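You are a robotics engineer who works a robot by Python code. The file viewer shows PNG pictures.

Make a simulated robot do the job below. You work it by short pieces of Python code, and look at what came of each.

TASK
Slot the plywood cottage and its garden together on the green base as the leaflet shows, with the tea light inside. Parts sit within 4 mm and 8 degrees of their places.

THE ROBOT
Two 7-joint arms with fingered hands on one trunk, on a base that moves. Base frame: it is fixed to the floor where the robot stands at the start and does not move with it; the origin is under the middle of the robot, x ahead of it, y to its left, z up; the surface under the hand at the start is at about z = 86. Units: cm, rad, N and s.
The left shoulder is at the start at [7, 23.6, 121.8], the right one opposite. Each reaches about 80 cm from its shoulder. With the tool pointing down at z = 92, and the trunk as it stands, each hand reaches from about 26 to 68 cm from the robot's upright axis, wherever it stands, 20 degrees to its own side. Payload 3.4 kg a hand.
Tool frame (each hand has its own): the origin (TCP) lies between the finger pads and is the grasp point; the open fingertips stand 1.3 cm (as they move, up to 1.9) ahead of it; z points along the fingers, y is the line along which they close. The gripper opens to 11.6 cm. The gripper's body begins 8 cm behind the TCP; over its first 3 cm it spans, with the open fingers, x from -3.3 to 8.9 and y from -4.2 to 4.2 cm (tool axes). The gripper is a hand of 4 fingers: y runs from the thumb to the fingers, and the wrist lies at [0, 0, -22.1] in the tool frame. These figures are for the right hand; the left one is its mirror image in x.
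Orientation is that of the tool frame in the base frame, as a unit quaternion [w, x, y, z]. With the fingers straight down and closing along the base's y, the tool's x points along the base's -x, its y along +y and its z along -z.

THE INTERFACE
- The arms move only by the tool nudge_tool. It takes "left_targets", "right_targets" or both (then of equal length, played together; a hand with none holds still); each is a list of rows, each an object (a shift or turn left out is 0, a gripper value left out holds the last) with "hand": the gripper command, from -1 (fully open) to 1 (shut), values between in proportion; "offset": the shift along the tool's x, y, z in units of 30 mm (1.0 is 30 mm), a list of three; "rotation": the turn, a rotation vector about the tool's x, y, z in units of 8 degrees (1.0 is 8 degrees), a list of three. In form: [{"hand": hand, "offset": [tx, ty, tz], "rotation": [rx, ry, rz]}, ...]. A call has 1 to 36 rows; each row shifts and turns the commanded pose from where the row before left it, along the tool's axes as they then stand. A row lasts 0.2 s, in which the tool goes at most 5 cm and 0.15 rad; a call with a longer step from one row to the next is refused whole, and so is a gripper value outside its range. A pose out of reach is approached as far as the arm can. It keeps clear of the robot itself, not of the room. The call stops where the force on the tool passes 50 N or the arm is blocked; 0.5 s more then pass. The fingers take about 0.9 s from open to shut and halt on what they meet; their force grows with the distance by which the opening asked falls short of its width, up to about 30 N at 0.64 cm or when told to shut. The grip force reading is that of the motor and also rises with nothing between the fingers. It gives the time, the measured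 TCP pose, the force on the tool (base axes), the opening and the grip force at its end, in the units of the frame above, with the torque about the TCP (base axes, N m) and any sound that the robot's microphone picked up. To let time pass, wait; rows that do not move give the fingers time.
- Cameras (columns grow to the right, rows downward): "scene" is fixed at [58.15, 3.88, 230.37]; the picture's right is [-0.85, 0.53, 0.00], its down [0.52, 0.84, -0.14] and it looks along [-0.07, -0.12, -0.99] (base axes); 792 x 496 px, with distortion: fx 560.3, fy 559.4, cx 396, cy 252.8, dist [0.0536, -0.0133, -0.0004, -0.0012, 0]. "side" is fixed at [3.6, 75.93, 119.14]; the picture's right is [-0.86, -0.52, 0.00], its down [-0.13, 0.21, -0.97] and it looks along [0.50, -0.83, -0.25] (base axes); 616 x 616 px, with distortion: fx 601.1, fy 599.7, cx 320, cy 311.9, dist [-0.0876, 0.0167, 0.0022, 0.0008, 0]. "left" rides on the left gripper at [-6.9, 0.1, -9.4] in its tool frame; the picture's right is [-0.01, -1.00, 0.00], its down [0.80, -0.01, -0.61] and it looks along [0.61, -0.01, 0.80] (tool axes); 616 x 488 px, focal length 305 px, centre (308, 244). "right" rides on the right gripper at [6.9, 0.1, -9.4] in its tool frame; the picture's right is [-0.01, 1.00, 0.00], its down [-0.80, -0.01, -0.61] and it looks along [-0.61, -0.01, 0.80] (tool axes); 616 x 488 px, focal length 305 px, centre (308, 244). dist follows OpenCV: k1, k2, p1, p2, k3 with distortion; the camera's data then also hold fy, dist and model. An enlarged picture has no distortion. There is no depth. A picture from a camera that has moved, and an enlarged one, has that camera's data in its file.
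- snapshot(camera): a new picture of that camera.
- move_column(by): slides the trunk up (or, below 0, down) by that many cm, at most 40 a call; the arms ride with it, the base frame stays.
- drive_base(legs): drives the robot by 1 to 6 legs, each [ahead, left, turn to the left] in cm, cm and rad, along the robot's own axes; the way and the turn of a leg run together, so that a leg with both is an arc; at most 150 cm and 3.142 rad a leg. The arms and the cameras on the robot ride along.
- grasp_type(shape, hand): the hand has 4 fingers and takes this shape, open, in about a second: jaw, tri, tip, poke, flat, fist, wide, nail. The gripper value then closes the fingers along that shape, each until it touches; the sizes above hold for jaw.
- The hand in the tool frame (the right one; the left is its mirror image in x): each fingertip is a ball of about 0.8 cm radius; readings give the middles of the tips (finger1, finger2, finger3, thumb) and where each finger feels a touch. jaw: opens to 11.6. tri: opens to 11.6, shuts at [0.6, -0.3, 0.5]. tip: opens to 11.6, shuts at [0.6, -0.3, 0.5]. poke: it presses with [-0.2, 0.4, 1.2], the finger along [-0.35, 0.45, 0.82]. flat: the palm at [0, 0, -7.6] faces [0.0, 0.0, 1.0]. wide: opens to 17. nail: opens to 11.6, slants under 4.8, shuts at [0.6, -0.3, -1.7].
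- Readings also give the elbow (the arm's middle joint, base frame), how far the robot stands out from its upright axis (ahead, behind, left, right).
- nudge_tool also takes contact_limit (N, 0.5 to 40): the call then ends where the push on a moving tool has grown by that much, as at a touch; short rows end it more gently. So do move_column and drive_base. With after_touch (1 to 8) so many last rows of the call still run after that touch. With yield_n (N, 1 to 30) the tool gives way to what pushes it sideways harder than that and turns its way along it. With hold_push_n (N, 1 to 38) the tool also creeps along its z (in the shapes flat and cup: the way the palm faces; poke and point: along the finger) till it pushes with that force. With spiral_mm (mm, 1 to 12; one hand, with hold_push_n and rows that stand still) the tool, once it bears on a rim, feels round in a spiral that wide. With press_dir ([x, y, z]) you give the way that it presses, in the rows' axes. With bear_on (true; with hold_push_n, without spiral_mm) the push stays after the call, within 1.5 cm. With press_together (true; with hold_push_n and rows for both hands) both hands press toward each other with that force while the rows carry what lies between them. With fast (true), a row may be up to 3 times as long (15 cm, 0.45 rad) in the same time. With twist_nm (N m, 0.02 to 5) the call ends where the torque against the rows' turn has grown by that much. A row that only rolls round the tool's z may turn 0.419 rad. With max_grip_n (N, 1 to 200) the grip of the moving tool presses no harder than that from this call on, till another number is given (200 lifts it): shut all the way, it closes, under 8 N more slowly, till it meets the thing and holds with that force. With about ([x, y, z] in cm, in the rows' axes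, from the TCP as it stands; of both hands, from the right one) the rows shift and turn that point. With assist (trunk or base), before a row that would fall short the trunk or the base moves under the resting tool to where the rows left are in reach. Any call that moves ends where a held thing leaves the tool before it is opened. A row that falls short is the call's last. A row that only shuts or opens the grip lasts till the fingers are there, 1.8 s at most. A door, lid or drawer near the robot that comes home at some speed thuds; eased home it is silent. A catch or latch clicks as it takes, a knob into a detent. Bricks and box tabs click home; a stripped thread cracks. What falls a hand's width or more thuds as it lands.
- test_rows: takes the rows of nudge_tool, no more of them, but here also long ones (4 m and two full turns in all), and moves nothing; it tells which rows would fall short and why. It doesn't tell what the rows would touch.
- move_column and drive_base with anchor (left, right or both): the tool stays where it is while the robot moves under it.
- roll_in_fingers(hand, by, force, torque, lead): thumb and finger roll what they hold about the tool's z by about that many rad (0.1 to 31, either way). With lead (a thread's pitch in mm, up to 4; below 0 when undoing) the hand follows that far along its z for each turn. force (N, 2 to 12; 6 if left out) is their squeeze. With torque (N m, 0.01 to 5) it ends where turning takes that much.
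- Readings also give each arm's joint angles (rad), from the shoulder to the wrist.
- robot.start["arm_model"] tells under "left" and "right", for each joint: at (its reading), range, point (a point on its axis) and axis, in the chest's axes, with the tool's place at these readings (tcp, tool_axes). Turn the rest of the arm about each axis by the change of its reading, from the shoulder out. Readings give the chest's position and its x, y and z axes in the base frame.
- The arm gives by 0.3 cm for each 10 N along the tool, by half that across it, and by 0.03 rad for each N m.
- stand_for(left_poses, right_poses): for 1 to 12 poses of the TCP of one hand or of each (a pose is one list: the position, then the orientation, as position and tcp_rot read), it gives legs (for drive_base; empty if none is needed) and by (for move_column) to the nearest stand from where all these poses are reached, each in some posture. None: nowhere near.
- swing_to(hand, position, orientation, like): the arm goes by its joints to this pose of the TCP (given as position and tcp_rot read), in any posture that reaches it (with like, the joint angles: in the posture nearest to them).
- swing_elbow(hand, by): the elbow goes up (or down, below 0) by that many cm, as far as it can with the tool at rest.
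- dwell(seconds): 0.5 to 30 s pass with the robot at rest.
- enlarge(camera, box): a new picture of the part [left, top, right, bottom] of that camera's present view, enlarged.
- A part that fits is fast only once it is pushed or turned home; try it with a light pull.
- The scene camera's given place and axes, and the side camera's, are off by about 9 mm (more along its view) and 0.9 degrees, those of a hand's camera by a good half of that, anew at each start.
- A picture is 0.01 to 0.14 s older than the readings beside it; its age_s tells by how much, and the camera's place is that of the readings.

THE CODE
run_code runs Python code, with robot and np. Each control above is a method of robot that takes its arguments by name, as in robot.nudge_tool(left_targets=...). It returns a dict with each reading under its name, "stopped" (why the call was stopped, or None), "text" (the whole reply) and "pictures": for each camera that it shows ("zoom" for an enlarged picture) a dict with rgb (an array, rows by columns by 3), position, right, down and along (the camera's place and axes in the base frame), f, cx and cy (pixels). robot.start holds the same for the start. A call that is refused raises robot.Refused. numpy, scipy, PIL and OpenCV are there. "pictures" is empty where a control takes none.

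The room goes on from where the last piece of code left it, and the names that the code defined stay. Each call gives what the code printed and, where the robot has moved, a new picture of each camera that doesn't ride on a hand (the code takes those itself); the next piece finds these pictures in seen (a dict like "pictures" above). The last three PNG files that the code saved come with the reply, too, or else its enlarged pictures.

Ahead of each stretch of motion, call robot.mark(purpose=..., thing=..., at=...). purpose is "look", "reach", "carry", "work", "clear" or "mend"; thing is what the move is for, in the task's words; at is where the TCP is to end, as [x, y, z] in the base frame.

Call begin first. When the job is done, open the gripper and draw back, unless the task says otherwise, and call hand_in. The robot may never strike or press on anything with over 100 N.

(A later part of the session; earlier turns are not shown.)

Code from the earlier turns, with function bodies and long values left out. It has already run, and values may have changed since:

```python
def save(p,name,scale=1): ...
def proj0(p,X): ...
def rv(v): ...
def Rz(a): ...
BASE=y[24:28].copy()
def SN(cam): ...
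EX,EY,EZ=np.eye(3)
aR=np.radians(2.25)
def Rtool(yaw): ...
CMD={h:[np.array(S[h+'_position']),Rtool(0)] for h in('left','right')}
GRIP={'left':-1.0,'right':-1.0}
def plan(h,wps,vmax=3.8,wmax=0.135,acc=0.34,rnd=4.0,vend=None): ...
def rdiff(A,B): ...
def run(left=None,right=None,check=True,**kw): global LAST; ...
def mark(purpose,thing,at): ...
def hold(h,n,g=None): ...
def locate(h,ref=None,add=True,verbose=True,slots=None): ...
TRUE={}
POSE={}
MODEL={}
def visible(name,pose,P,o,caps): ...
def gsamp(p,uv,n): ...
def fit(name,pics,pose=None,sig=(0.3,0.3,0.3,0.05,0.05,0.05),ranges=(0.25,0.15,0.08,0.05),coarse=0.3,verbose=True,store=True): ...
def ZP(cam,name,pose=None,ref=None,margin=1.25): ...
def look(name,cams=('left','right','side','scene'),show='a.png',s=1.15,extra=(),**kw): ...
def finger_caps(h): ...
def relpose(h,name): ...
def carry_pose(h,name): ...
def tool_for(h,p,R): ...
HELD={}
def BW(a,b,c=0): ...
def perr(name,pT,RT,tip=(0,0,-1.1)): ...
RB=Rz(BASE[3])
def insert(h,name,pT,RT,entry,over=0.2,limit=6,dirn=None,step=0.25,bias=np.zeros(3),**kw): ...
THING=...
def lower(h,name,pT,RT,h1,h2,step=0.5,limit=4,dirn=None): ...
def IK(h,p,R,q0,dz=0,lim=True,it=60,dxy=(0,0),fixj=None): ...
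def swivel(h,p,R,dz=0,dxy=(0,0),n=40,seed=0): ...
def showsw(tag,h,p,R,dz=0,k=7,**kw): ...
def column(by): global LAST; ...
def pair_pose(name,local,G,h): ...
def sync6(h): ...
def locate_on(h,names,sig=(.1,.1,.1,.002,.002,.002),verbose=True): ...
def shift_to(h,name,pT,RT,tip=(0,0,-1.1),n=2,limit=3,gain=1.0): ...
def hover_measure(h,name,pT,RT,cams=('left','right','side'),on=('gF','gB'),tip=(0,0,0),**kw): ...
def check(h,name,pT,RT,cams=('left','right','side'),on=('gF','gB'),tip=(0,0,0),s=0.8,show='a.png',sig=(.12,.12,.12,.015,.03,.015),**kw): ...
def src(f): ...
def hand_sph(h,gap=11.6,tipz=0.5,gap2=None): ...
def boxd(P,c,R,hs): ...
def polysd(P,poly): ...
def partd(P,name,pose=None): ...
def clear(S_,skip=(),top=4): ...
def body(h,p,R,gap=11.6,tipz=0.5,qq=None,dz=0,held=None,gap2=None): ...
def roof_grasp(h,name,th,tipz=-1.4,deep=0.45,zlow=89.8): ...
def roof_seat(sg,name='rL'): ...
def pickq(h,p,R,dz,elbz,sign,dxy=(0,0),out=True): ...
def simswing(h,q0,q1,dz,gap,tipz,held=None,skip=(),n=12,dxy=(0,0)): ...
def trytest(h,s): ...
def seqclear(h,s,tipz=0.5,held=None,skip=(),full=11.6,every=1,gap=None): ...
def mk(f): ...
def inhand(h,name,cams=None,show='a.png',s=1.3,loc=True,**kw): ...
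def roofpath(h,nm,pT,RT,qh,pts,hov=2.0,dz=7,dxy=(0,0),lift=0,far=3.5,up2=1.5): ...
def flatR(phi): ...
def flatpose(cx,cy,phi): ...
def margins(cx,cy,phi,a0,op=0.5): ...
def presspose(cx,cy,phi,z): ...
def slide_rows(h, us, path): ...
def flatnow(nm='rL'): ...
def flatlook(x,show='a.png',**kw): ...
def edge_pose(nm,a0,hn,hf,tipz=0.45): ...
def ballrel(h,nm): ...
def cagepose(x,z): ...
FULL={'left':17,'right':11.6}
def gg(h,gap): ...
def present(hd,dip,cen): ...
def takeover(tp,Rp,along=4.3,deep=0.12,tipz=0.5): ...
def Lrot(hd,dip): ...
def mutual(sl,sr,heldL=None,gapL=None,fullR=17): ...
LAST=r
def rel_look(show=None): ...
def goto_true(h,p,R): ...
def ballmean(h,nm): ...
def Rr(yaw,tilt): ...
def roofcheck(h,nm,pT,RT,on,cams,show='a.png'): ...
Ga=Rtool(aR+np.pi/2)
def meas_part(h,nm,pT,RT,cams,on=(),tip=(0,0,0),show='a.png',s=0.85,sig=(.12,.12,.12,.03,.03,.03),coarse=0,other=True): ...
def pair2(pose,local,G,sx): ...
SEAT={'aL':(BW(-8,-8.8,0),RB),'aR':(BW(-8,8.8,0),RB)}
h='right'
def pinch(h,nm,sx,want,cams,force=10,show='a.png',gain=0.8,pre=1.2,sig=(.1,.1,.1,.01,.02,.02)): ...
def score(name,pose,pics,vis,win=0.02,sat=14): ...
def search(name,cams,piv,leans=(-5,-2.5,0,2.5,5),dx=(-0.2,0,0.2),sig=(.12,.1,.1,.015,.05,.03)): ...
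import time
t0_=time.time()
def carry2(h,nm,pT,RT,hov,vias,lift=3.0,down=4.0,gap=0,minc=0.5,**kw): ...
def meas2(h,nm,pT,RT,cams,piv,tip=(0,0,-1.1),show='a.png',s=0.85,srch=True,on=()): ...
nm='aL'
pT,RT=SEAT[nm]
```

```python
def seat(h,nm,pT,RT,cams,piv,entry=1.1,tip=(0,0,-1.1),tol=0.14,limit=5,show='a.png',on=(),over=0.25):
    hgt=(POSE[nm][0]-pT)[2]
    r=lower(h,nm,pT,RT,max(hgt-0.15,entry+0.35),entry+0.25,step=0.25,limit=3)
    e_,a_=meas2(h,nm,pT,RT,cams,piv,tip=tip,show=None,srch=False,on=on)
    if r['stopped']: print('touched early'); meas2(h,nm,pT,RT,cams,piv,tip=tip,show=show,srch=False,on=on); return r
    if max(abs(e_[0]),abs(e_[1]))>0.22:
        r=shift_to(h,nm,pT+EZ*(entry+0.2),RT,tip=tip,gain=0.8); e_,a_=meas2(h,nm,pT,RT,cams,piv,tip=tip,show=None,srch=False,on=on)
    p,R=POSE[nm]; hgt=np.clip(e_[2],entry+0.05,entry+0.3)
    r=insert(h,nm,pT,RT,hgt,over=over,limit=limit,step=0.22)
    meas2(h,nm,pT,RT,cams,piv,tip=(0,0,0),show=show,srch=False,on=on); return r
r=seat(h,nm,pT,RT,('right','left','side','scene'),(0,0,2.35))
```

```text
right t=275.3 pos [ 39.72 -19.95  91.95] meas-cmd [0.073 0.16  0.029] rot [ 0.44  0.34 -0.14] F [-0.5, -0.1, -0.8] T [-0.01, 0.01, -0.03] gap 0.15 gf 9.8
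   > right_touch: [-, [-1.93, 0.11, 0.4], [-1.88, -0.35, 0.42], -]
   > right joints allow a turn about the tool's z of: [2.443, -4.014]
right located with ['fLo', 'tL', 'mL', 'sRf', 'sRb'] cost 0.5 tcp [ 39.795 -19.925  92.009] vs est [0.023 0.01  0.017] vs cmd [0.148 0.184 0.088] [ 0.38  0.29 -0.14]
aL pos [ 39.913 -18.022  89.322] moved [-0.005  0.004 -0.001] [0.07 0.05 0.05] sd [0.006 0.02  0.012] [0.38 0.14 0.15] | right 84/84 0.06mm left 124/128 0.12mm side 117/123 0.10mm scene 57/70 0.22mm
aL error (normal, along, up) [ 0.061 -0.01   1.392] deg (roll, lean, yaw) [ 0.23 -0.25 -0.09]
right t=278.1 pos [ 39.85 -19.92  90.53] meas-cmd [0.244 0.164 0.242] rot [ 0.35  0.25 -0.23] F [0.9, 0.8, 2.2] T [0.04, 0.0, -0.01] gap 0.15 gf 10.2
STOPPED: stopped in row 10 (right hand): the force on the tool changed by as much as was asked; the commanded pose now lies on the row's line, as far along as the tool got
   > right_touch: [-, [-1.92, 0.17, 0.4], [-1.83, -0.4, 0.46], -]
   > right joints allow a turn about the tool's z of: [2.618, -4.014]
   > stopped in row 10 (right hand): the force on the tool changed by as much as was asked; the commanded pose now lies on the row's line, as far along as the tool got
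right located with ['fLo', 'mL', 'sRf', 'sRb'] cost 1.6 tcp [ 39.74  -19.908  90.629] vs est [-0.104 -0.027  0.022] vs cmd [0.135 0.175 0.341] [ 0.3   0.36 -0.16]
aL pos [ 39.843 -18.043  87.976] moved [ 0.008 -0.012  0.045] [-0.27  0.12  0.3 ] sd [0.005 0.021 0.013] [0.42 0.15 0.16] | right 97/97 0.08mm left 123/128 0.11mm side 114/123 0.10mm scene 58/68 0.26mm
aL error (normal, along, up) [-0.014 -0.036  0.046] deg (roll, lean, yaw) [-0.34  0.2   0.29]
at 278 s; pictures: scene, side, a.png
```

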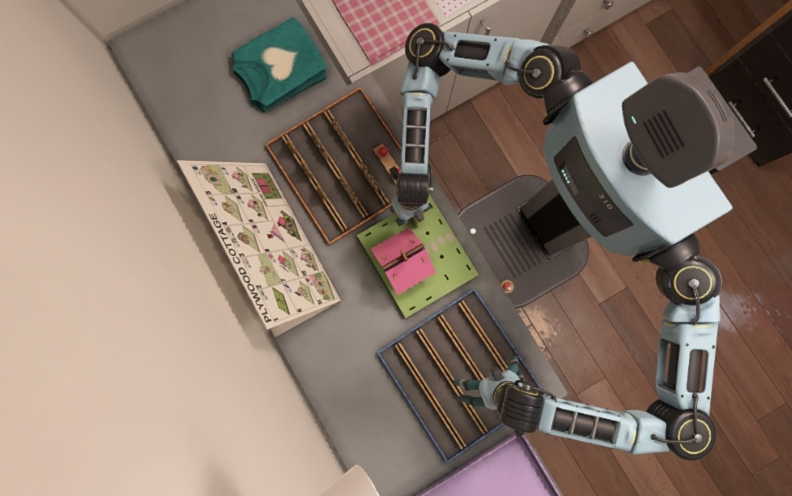

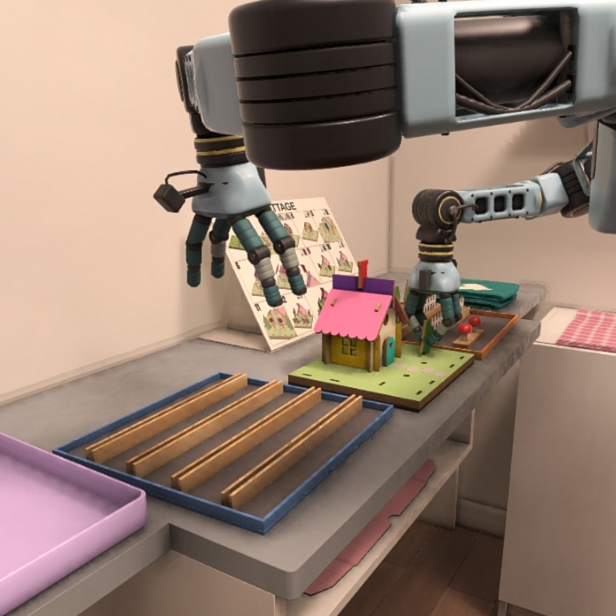

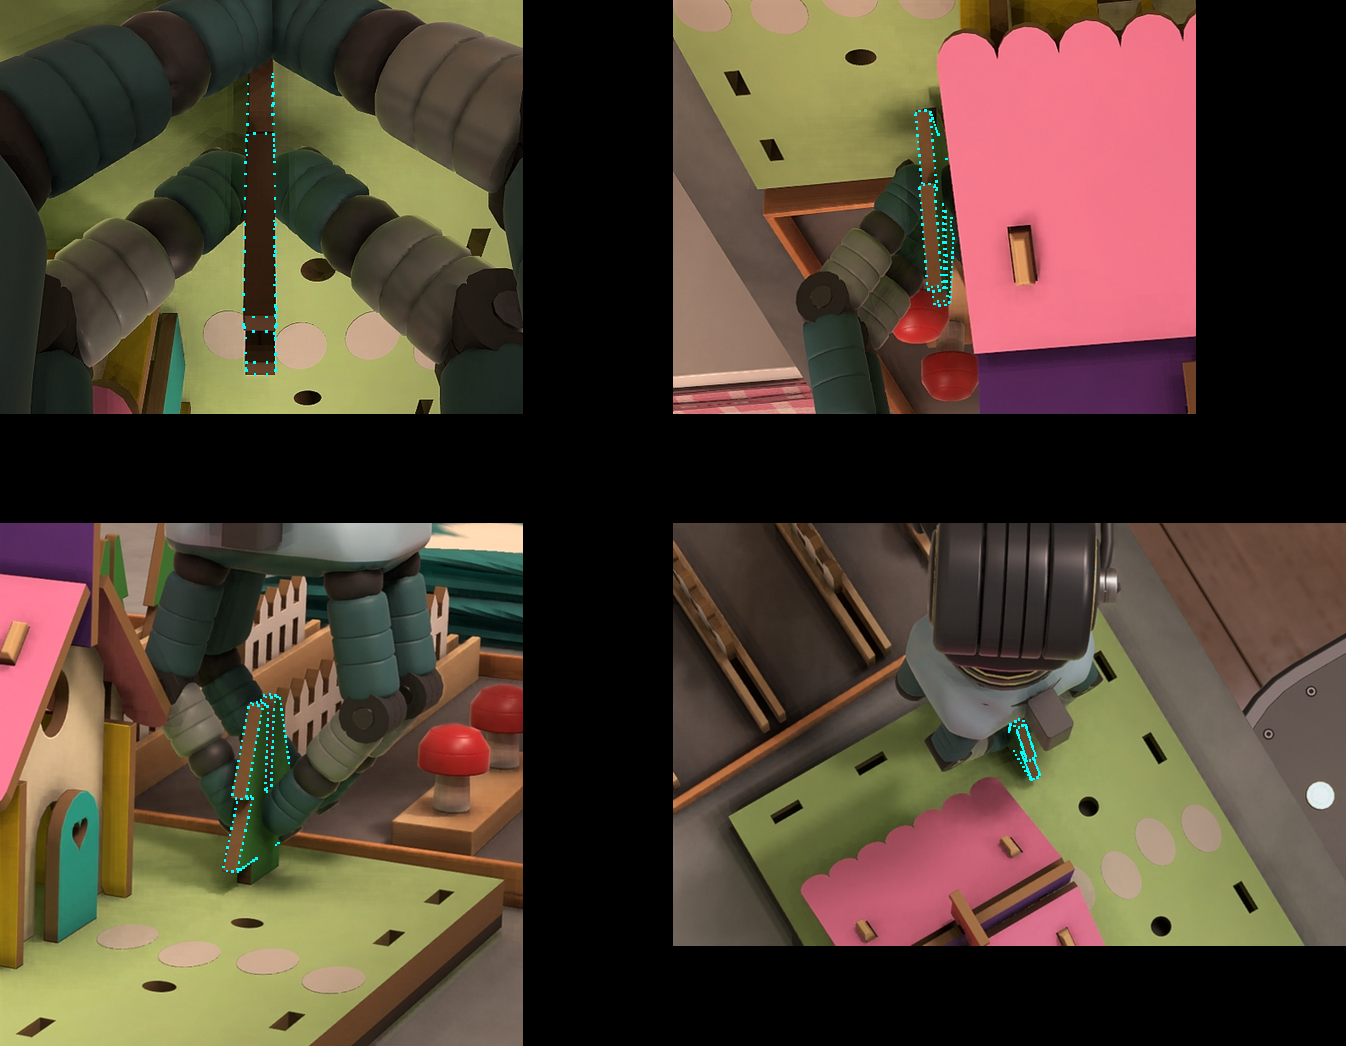

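```python
def leave(h,nm,rise,gap=2.0):
    f=LAST[h+'_force'][2]; c=TRUE[h][0]-EZ*0.02*max(0,f); CMD[h][0]=c; C=CMD[h][1]
    s=[(c,C,gg(h,gap))]; GRIP[h]=s[0][2]; s+=plan(h,[(c+EZ*rise,C,gg(h,gap))],vmax=2.6)
    print(sorted(clear(body(h,p_,R_,gap,0.42),skip=('base',))[0] for p_,R_,g in s)[:2])
    mark('clear',THING[nm],s[-1][0]); return run(**{h:s})
def reach(h,nm,pg,G,vias,gap=2.0,down=6.0,minc=0.5,go=True):
    w=[(np.array(v[0],float),v[1],None) if isinstance(v,tuple) and len(v)==2 else (np.array(v,float),None,None) for v in vias]+[(pg+EZ*down,G,gg(h,gap+0.3)),(pg+EZ*0.3,G,gg(h,gap)),(pg,G,gg(h,gap))]
    s=plan(h,w,rnd=3.0); cl=sorted((clear(body(h,p_,R_,(1-g)/2*FULL[h],0.42))[0],i) for i,(p_,R_,g) in enumerate(s)); print(len(s),cl[:4])
    t_=trytest(h,s); print(t_.split('\n')[0][:400])
    if go and 'every row' in t_ and cl[0][0][0]>minc: mark('reach',THING[nm],pg); return run(**{h:s})
r=leave(h,'aL',5.6)
nm='aR'; pg=pair2(POSE[nm],(0,0,2.35),Ga,1)
r=reach(h,nm,pg,Ga,[[44,-27,98.5]],down=7)
print(LAST['right_joint angles'])
```

```text
[(0.63, 'aL', 'distal'), (0.63, 'aL', 'distal')]
right t=280.8 pos [ 39.84 -19.97  96.2 ] meas-cmd [ 0.1   -0.062  0.015] rot [ 0.26  0.33 -0.23] F [0.3, -0.5, -0.5] T [0.0, 0.01, 0.0] gap 2.07 gf 0.1
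   > right joints allow a turn about the tool's z of: [2.269, -4.014]
13 [((0.73, 'aR', 'distal'), 11), ((0.73, 'aR', 'distal'), 12), ((0.78, 'aR', 'distal'), 10), ((0.82, 'aR', 'distal'), 9)]
every row is in reach
right t=283.9 pos [ 57.04 -41.62  90.32] meas-cmd [ 0.068 -0.237 -0.106] rot [ 0.48  0.17 -0.47] F [-0.8, 0.9, -0.1] T [0.03, 0.03, -0.02] gap 2.04 gf 0.2
   > right joints allow a turn about the tool's z of: [3.142, -2.967]
[1.04, 0.717, -1.056, 0.808, -1.946, 1.403, -0.012]
at 284 s; pictures: scene, side
```

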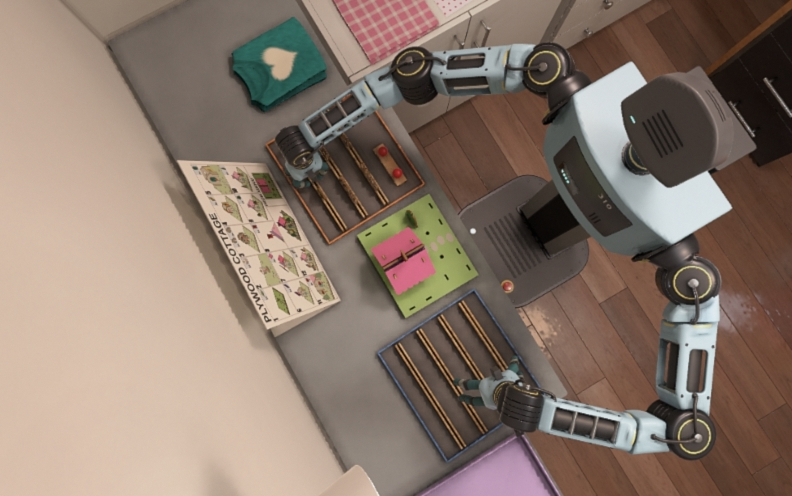

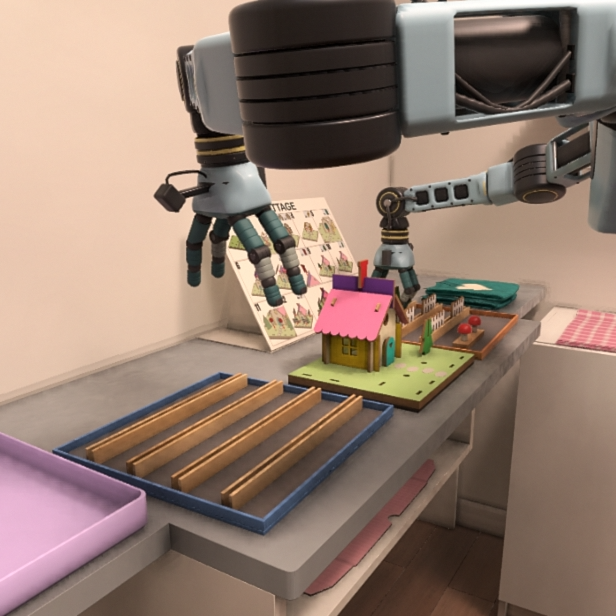

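```python
locate('left',add=False,verbose=False)
look('aL',cams=('left','side','scene'),sig=(.1,.1,.1,.03,.03,.03),coarse=0,ranges=(.12,.08,.05),s=0.8,show='b.png'); perr('aL',*SEAT['aL'],tip=(0,0,0))
r=pinch(h,nm,1,(0,0,2.35),('right',),sig=(.12,.25,.1,.01,.02,.02))
```

```text
aL pos [ 39.864 -18.013  87.96 ] moved [ 0.006  0.011 -0.015] [ 0.42 -0.35 -0.04] sd [0.007 0.019 0.016] [0.42 0.19 0.21] | left 131/137 0.11mm side 139/145 0.12mm scene 131/139 0.15mm
aL error (normal, along, up) [ 0.007 -0.007  0.031] deg (roll, lean, yaw) [ 0.08 -0.15  0.24]
aR pos [ 57.146 -43.29   87.686] moved [ 0.077 -0.017  0.03 ] [ 0.05 -0.51 -0.73] sd [0.013 0.031 0.061] [0.46 0.3  0.32] | right 117/117 0.09mm
grip point [-0.095 -0.147  2.084]
right t=285.8 pos [ 57.12 -41.44  90.35] meas-cmd [ 0.077 -0.175 -0.29 ] rot [ 0.48  0.17 -0.47] F [0.3, -0.5, -0.4] T [0.02, 0.01, -0.04] gap 0.01 gf 10.7
   > right_touch: [[1.9, 0.27, 0.48], -, -, [1.92, -0.18, 0.37]]
   > right joints allow a turn about the tool's z of: [2.967, -2.967]
[[1.9, 0.87, 0.47], [-1.92, 0.39, 0.41], [-1.87, -0.58, 0.41], [1.92, -0.7, 0.5]]
[(13.1, [0.0, -1.3, 0.7]), (12.9, [-0.0, -0.8, 1.8]), (12.34, [0.0, -2.1, 0.1]), (11.21, [0.0, -0.7, -0.5])]
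aR pos [ 57.054 -43.303  87.741] moved [-0.001 -0.007  0.019] [0.1  0.01 0.08] sd [0.009 0.026 0.068] [0.57 0.2  0.27] | right 126/126 0.04mm
[1.912 0.018 2.663] [[-0.008, -1.0, -0.004], [-0.999, 0.008, 0.034], [-0.034, 0.004, -0.999]]
at 286 s; pictures: scene, side, b.png, a.png
```

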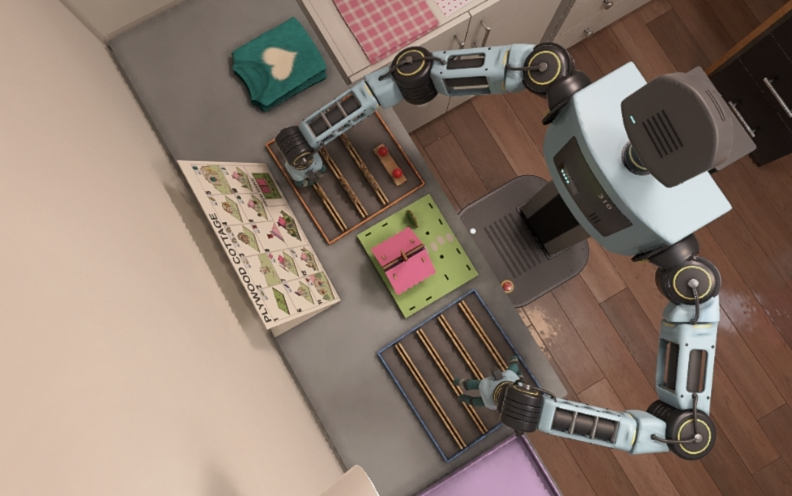

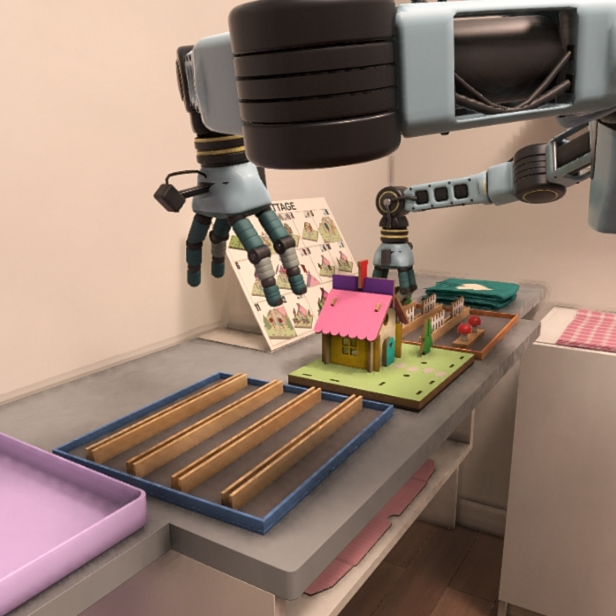

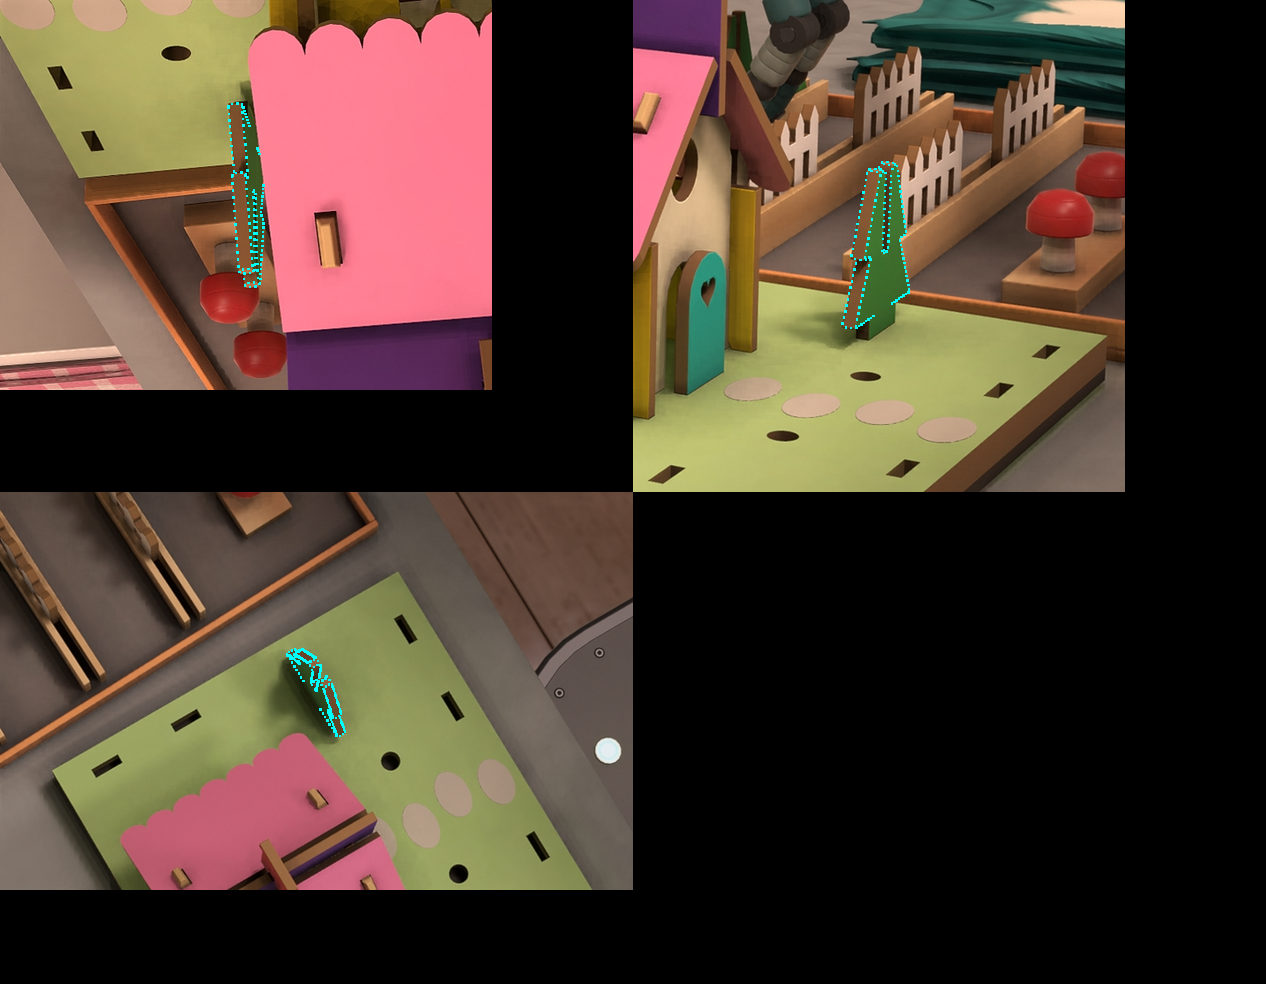

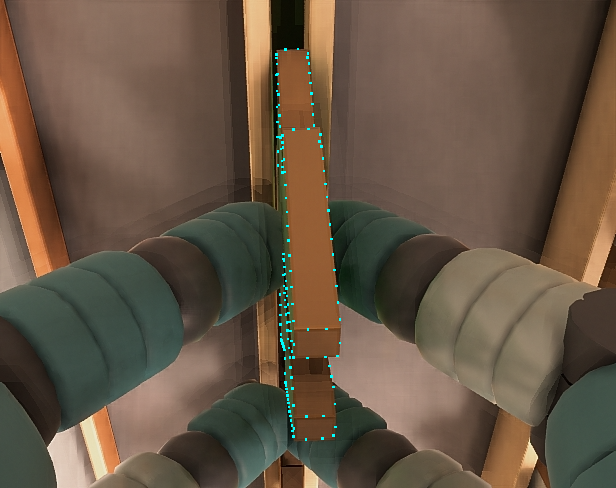

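```python
pT,RT=SEAT[nm]
r=carry2(h,nm,pT,RT,1.75,[[56.5,-41,98.5],[37,-25,100],[34.5,-10,99.5],[37.5,1.2,98]],lift=3.5,down=3.2)
meas2(h,nm,pT,RT,('right','left','side','scene'),(0,0,2.35))
```

```text
22 [((0.94, 'bL', 'distal'), 0), ((1.17, 'rL', 'distal'), 21), ((1.23, 'rL', 'distal'), 20), ((1.56, 'rL', 'distal'), 19), ((1.65, 'bL', 'distal'), 1)]
right t=291.4 pos [40.13  1.51 92.51] meas-cmd [0.121 0.016 0.162] rot [ 0.26  0.18 -0.44] F [-0.6, 0.0, -0.4] T [-0.01, 0.0, -0.02] gap 0.02 gf 10.1
   > right_touch: [[1.88, 0.29, 0.39], -, -, [1.92, -0.17, 0.4]]
   > right joints allow a turn about the tool's z of: [2.094, -4.363]
right located with ['fLo', 'sLb'] cost 0.1 tcp [40.139  1.56  92.521] vs est [-0.004 -0.021  0.009] vs cmd [0.13  0.066 0.173] [ 0.21  0.17 -0.34]
[(12.21, [-0.4, 0.4, -0.4]), (12.2, [-0.4, 0.3, -0.4]), (11.83, [-0.8, -0.0, -0.0])]
aR pos [40.011 -0.341 89.828] moved [-0.002  0.001  0.006] [ 0.01 -0.07  0.04] sd [0.006 0.019 0.012] [0.36 0.16 0.18] | right 125/125 0.10mm left 101/101 0.07mm side 32/35 0.15mm
aR error (normal, along, up) [0.118 0.063 1.898] deg (roll, lean, yaw) [-0.14  0.5  -0.71]
at 291 s; pictures: scene, side, a.png
```

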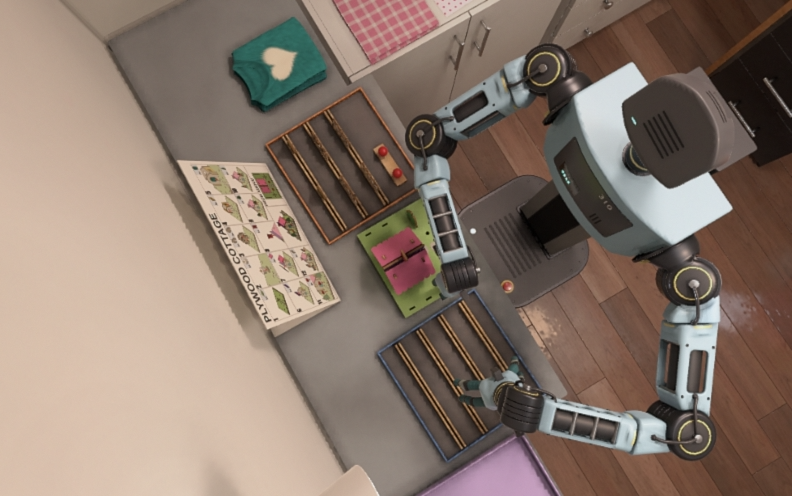

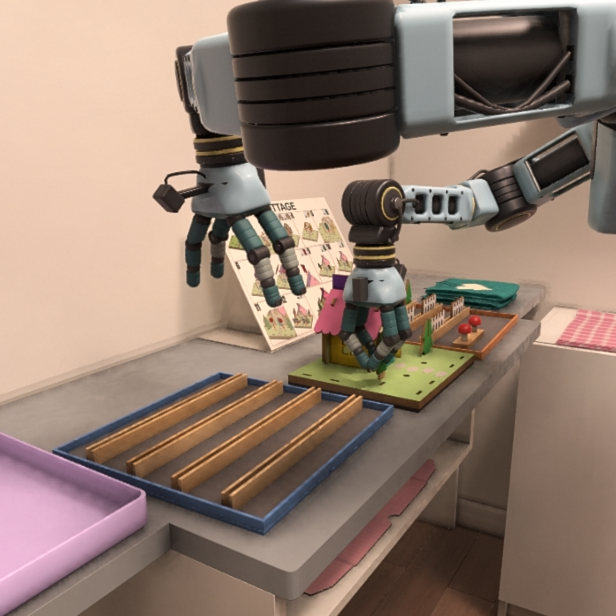

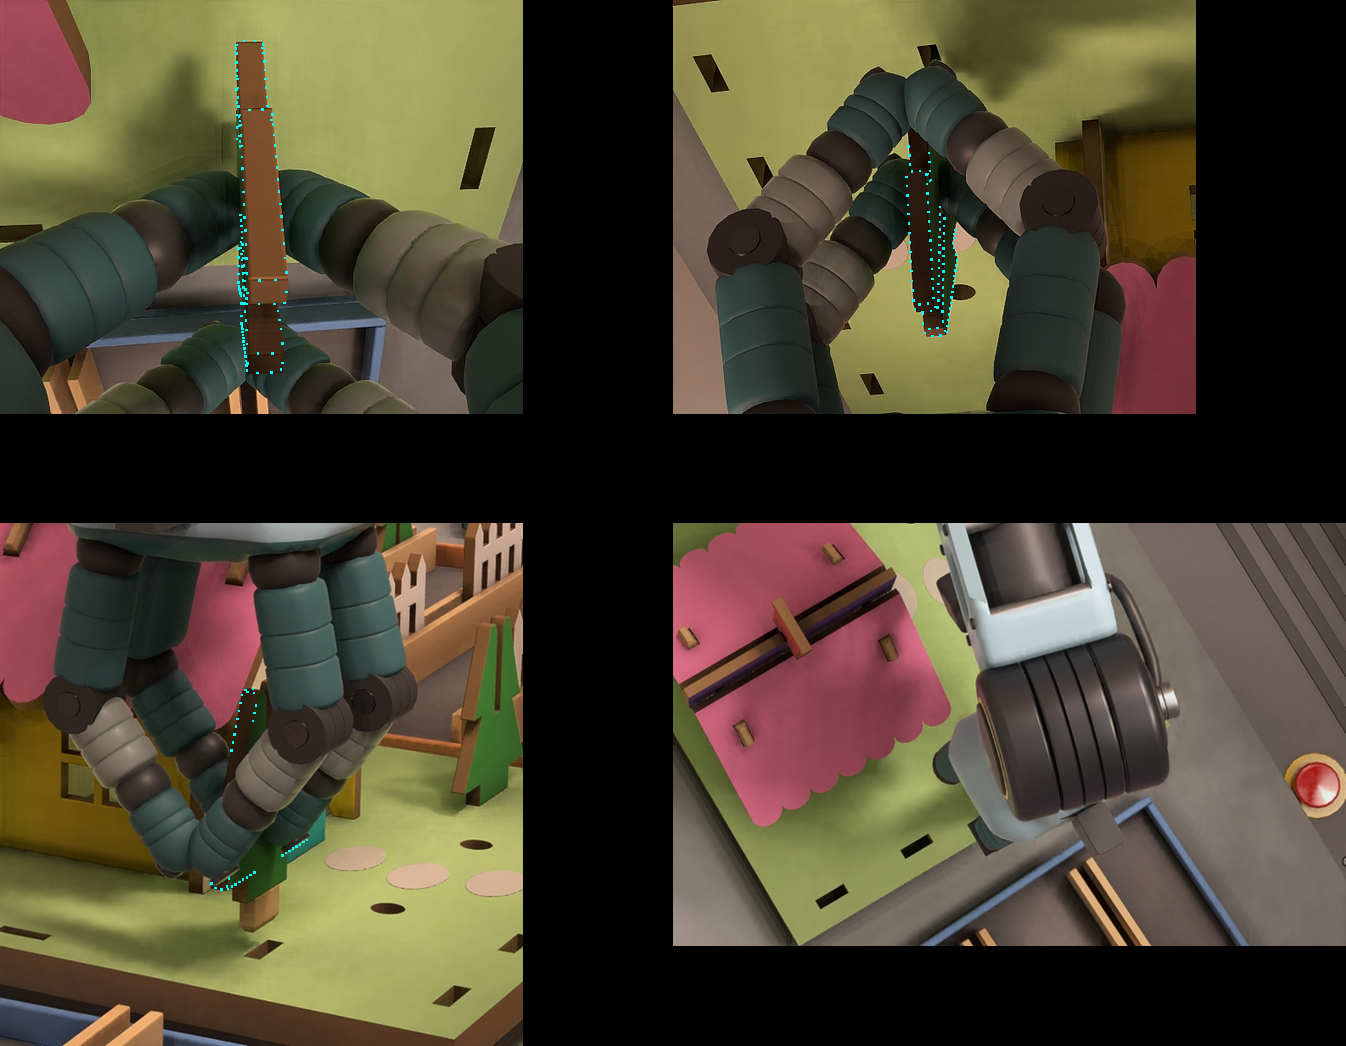

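```python
r=seat(h,nm,pT,RT,('right','left','side'),(0,0,2.35))
```

```text
right t=292.7 pos [39.99  1.37 91.98] meas-cmd [ 0.156 -0.054  0.175] rot [ 0.46  0.52 -0.34] F [0.4, 0.6, 0.9] T [0.04, 0.04, 0.01] gap 0.02 gf 10.4
   > right_touch: [[1.87, 0.27, 0.37], -, -, [1.94, -0.21, 0.37]]
   > right joints allow a turn about the tool's z of: [2.094, -4.363]
right located with ['fLo', 'sLb'] cost 0.5 tcp [40.009  1.426 91.987] vs est [-0.037  0.044  0.056] vs cmd [0.175 0.002 0.182] [ 0.47  0.59 -0.36]
aR pos [39.9   -0.443 89.272] moved [-0.009  0.018 -0.009] [-0.06 -0.03  0.05] sd [0.006 0.016 0.013] [0.29 0.15 0.17] | right 125/126 0.06mm left 102/102 0.09mm side 34/39 0.09mm
aR error (normal, along, up) [ 0.009 -0.032  1.342] deg (roll, lean, yaw) [0.2  0.39 0.02]
right t=295.5 pos [39.93  1.37 90.55] meas-cmd [ 0.131 -0.099  0.343] rot [ 0.25  0.51 -0.32] F [-1.0, 0.1, 3.1] T [-0.06, -0.01, 0.01] gap 0.03 gf 10.2
STOPPED: stopped in row 10 (right hand): the force on the tool changed by as much as was asked; the commanded pose now lies on the row's line, as far along as the tool got
   > right_touch: [[1.89, 0.34, 0.39], -, -, [1.9, -0.24, 0.34]]
   > right joints allow a turn about the tool's z of: [2.094, -4.363]
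   > stopped in row 10 (right hand): the force on the tool changed by as much as was asked; the commanded pose now lies on the row's line, as far along as the tool got
right located with ['fLo', 'sLb'] cost 0.5 tcp [39.96   1.468 90.633] vs est [ 0.007  0.079 -0.003] vs cmd [ 0.161 -0.002  0.426] [ 0.2   0.6  -0.34]
aR pos [39.856 -0.44  87.966] moved [ 0.011 -0.013  0.033] [-0.09  0.56 -0.  ] sd [0.007 0.019 0.015] [0.4  0.17 0.19] | right 126/126 0.10mm left 104/104 0.07mm side 28/33 0.09mm
aR error (normal, along, up) [-0.027 -0.033  0.036] deg (roll, lean, yaw) [-0.36  0.56  0.01]
at 296 s; pictures: scene, side, a.png
```

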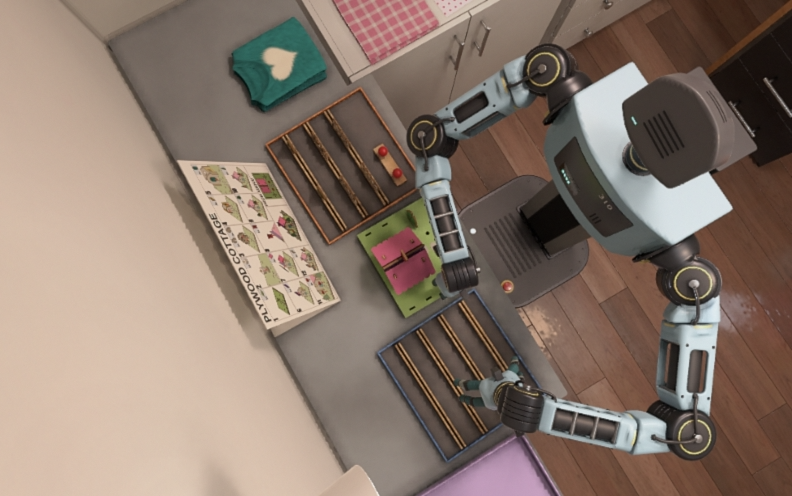

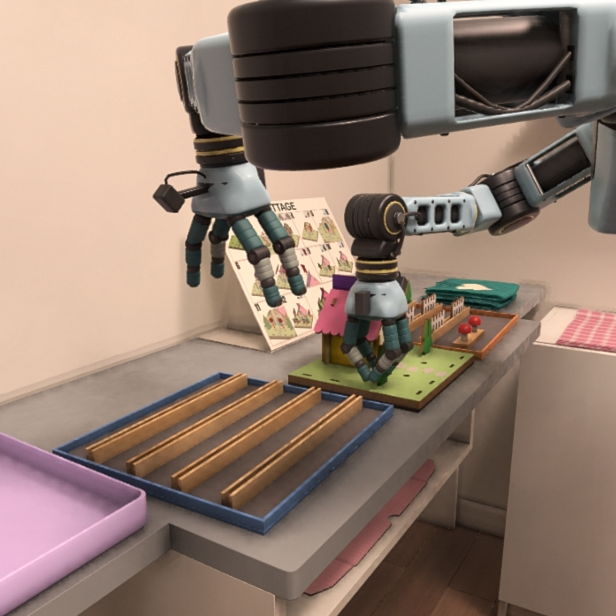

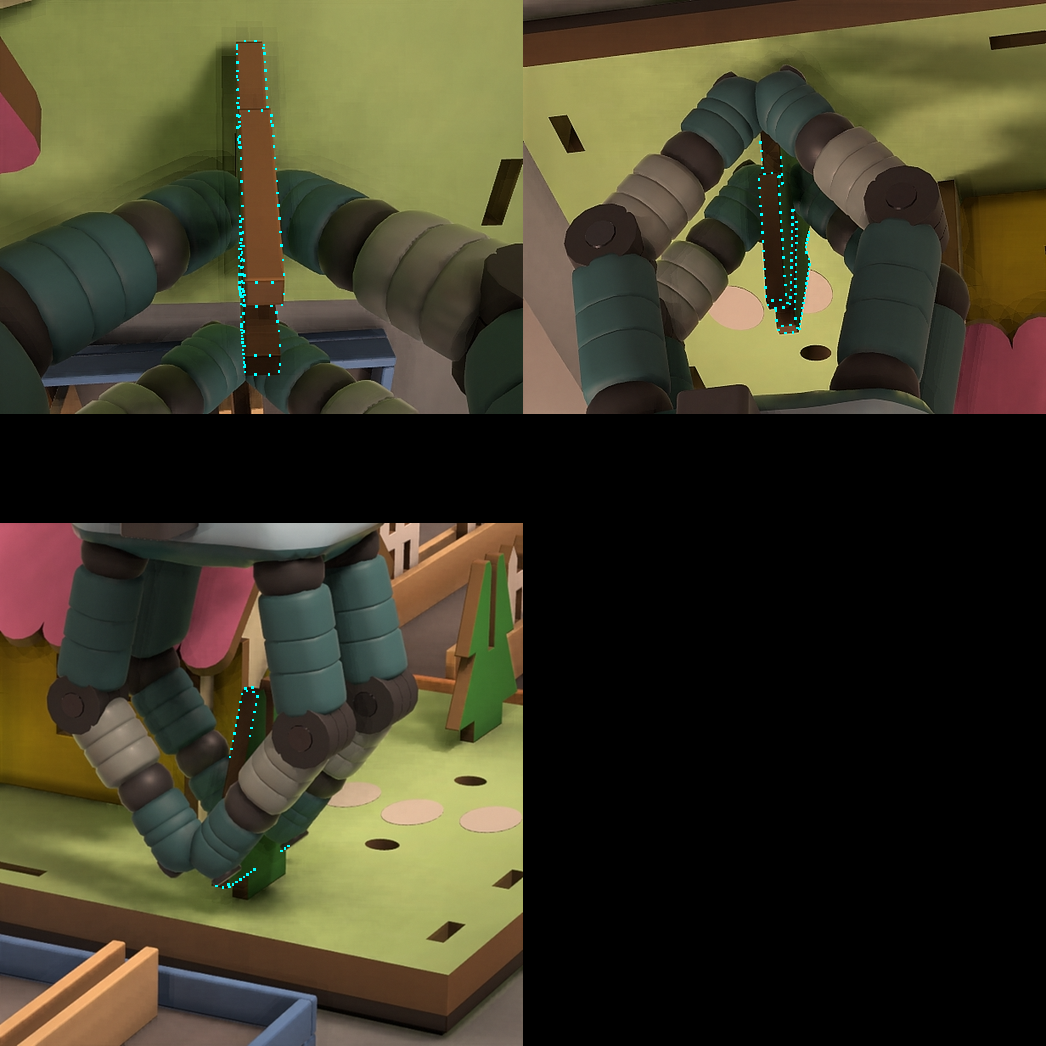

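```python
r=leave(h,'aR',5.8)
RB90=RB@Rz(np.pi/2); SEAT['bL']=(BW(-8,-8.8,0),RB90); SEAT['bR']=(BW(-8,8.8,0),RB90); WB=(0,1.42,3.62)
for k in('bL','bR'):
    G_=Rtool(BASE[3]+np.pi); p_=pair2(SEAT[k],WB,G_,1); print(k,'seat',p_,clear(body(h,p_,G_,0,0.42),skip=(k,),top=3),clear(body(h,p_,G_,2,0.42),skip=(k,),top=2))
nm='bL'; pg=pair2(POSE[nm],WB,Ga,1)
r=reach(h,nm,pg,Ga,[[36,-1,99],[35,-13,100],[42,-26,100]],down=6.5)
locate('left',add=False,verbose=False)
look('aR',cams=('left','side','scene'),sig=(.1,.1,.1,.03,.03,.03),coarse=0,ranges=(.12,.08,.05),s=0.8,show='b.png'); perr('aR',*SEAT['aR'],tip=(0,0,0))
```

```text
[(0.65, 'aR', 'distal'), (0.65, 'aR', 'distal')]
right t=298.0 pos [39.85  1.33 96.37] meas-cmd [-0.11  -0.138 -0.001] rot [ 0.33  0.59 -0.32] F [-0.9, -0.1, -0.6] T [0.02, 0.01, 0.02] gap 2.2 gf 0.0
   > right joints allow a turn about the tool's z of: [1.92, -4.363]
bL seat [ 36.537 -18.002  91.97 ] [(0.27, 'aL', 'distal'), (2.51, 'rR', 'prox'), (2.8, 'base', 'distal')] [(0.34, 'aL', 'distal'), (2.51, 'rR', 'prox')]
bR seat [36.563 -0.402 91.97 ] [(0.3, 'aR', 'distal'), (2.56, 'rL', 'prox'), (2.8, 'base', 'distal')] [(0.36, 'aR', 'distal'), (2.56, 'rL', 'prox')]
18 [((0.73, 'bL', 'distal'), 16), ((0.73, 'bL', 'distal'), 17), ((0.78, 'bL', 'distal'), 15), ((1.1, 'bL', 'distal'), 14)]
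every row is in reach
right t=302.8 pos [ 56.29 -32.77  90.28] meas-cmd [-0.314 -0.167 -0.334] rot [ 0.31  0.49 -0.47] F [-0.3, 0.5, 0.7] T [0.0, 0.01, -0.03] gap 2.01 gf 0.0
   > right joints allow a turn about the tool's z of: [2.793, -3.316]
aR pos [39.877 -0.406 87.959] moved [-0.006  0.011 -0.007] [ 0.52 -0.62  0.17] sd [0.006 0.016 0.016] [0.36 0.17 0.19] | left 145/146 0.10mm side 141/145 0.12mm scene 133/143 0.15mm
aR error (normal, along, up) [-0.006  0.001  0.029] deg (roll, lean, yaw) [ 0.16 -0.06  0.18]
at 303 s; pictures: scene, side, b.png
```

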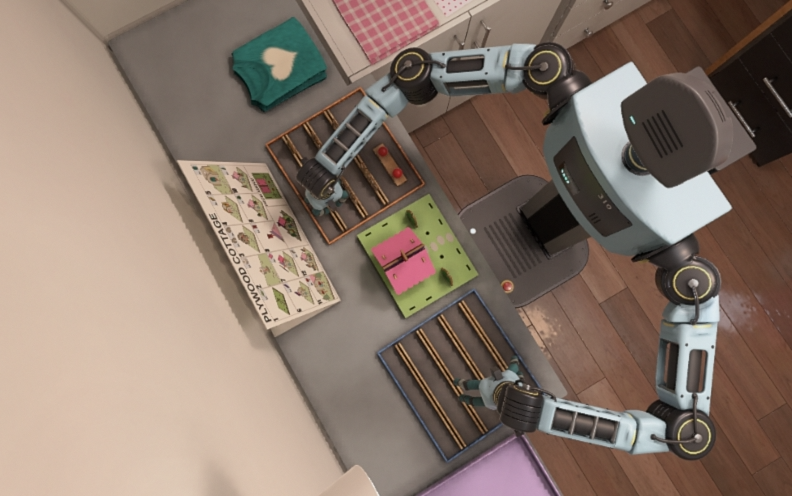

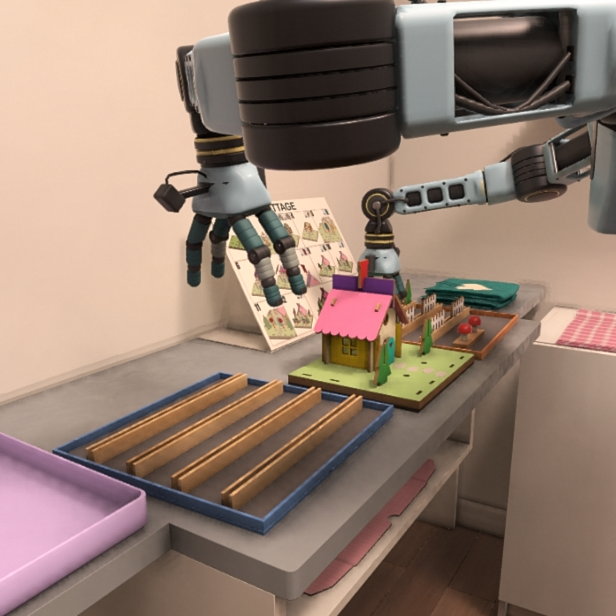

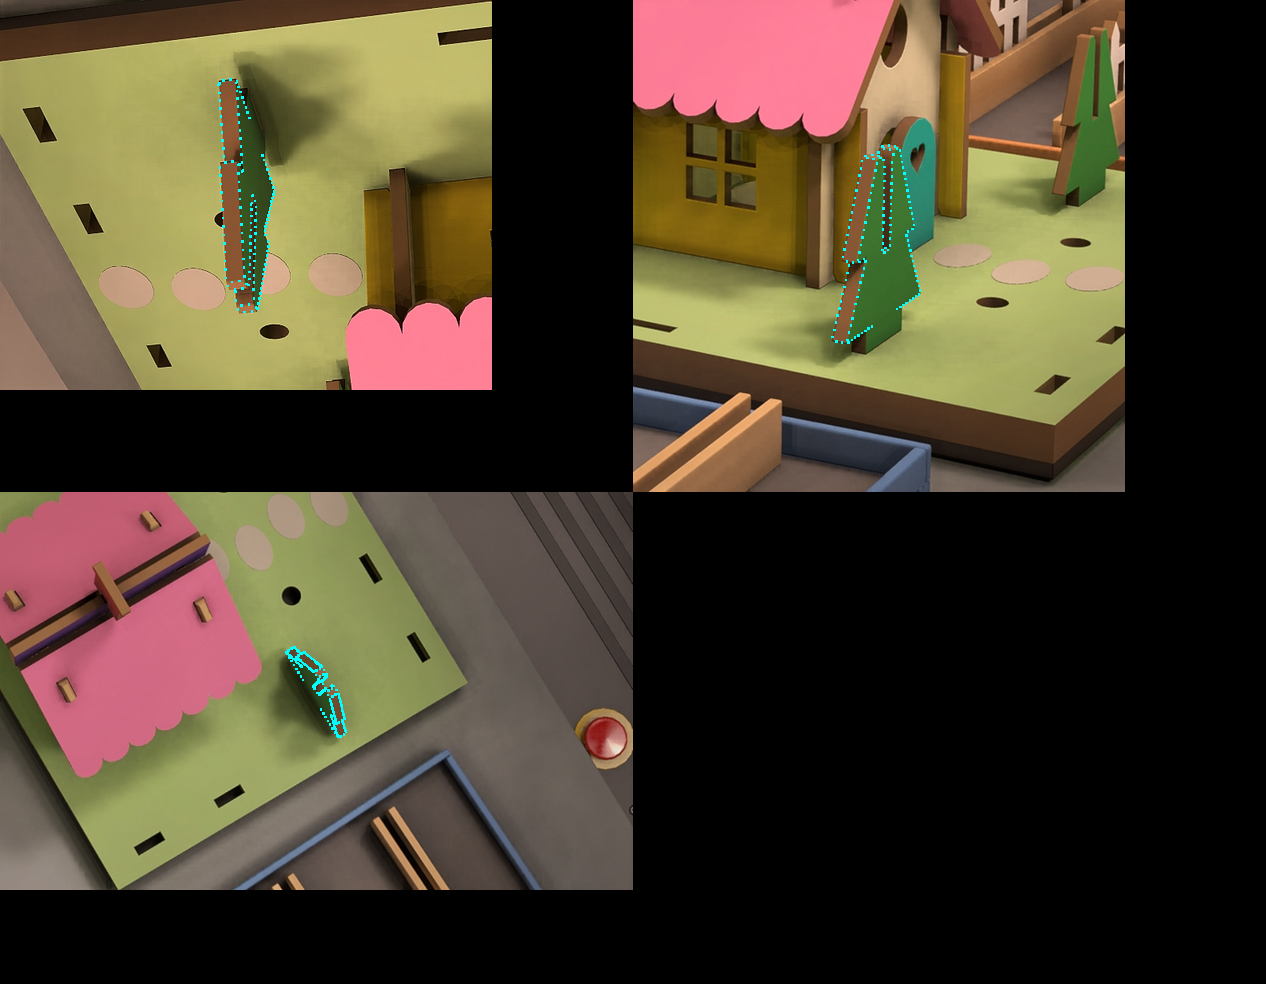

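```python
import inspect
print(MODEL['bL'].polys, MODEL['aL'].polys)
save(SN('right'),'a.png',1.5); save(SN('scene'),'b.png',1.5); save(SN('left'),'c.png',1.5)
```

```text
[array([[ 0.27,  3.03],
       [ 0.27,  0.3 ],
       [ 0.42,  0.  ],
       [ 0.8 ,  0.  ],
       [ 0.8 ,  0.8 ],
       [ 2.7 ,  0.8 ],
       [ 1.43,  3.18],
       [ 2.07,  3.18],
       [ 0.  ,  7.73],
       [-2.07,  3.18],
       [-1.43,  3.18],
       [-2.7 ,  0.8 ],
       [-0.8 ,  0.8 ],
       [-0.8 ,  0.  ],
       [-0.42,  0.  ],
       [-0.27,  0.3 ],
       [-0.27,  3.03]])] [array([[ 0.65, -1.1 ],
       [ 0.8 , -0.85],
       [ 0.8 ,  0.  ],
       [ 0.8 ,  0.8 ],
       [ 2.7 ,  0.8 ],
       [ 1.43,  3.18],
       [ 2.07,  3.18],
       [ 0.78,  6.15],
       [ 0.42,  6.15],
       [ 0.27,  5.9 ],
       [ 0.27,  2.98],
       [-0.27,  2.98],
       [-0.27,  5.9 ],
       [-0.42,  6.15],
       [-0.78,  6.15],
       [-2.07,  3.18],
       [-1.43,  3.18],
       [-2.7 ,  0.8 ],
       [-0.8 ,  0.8 ],
       [-0.8 ,  0.  ],
       [-0.8 , -0.85],
       [-0.65, -1.1 ]])]
at 303 s; pictures: a.png, b.png, c.png
```

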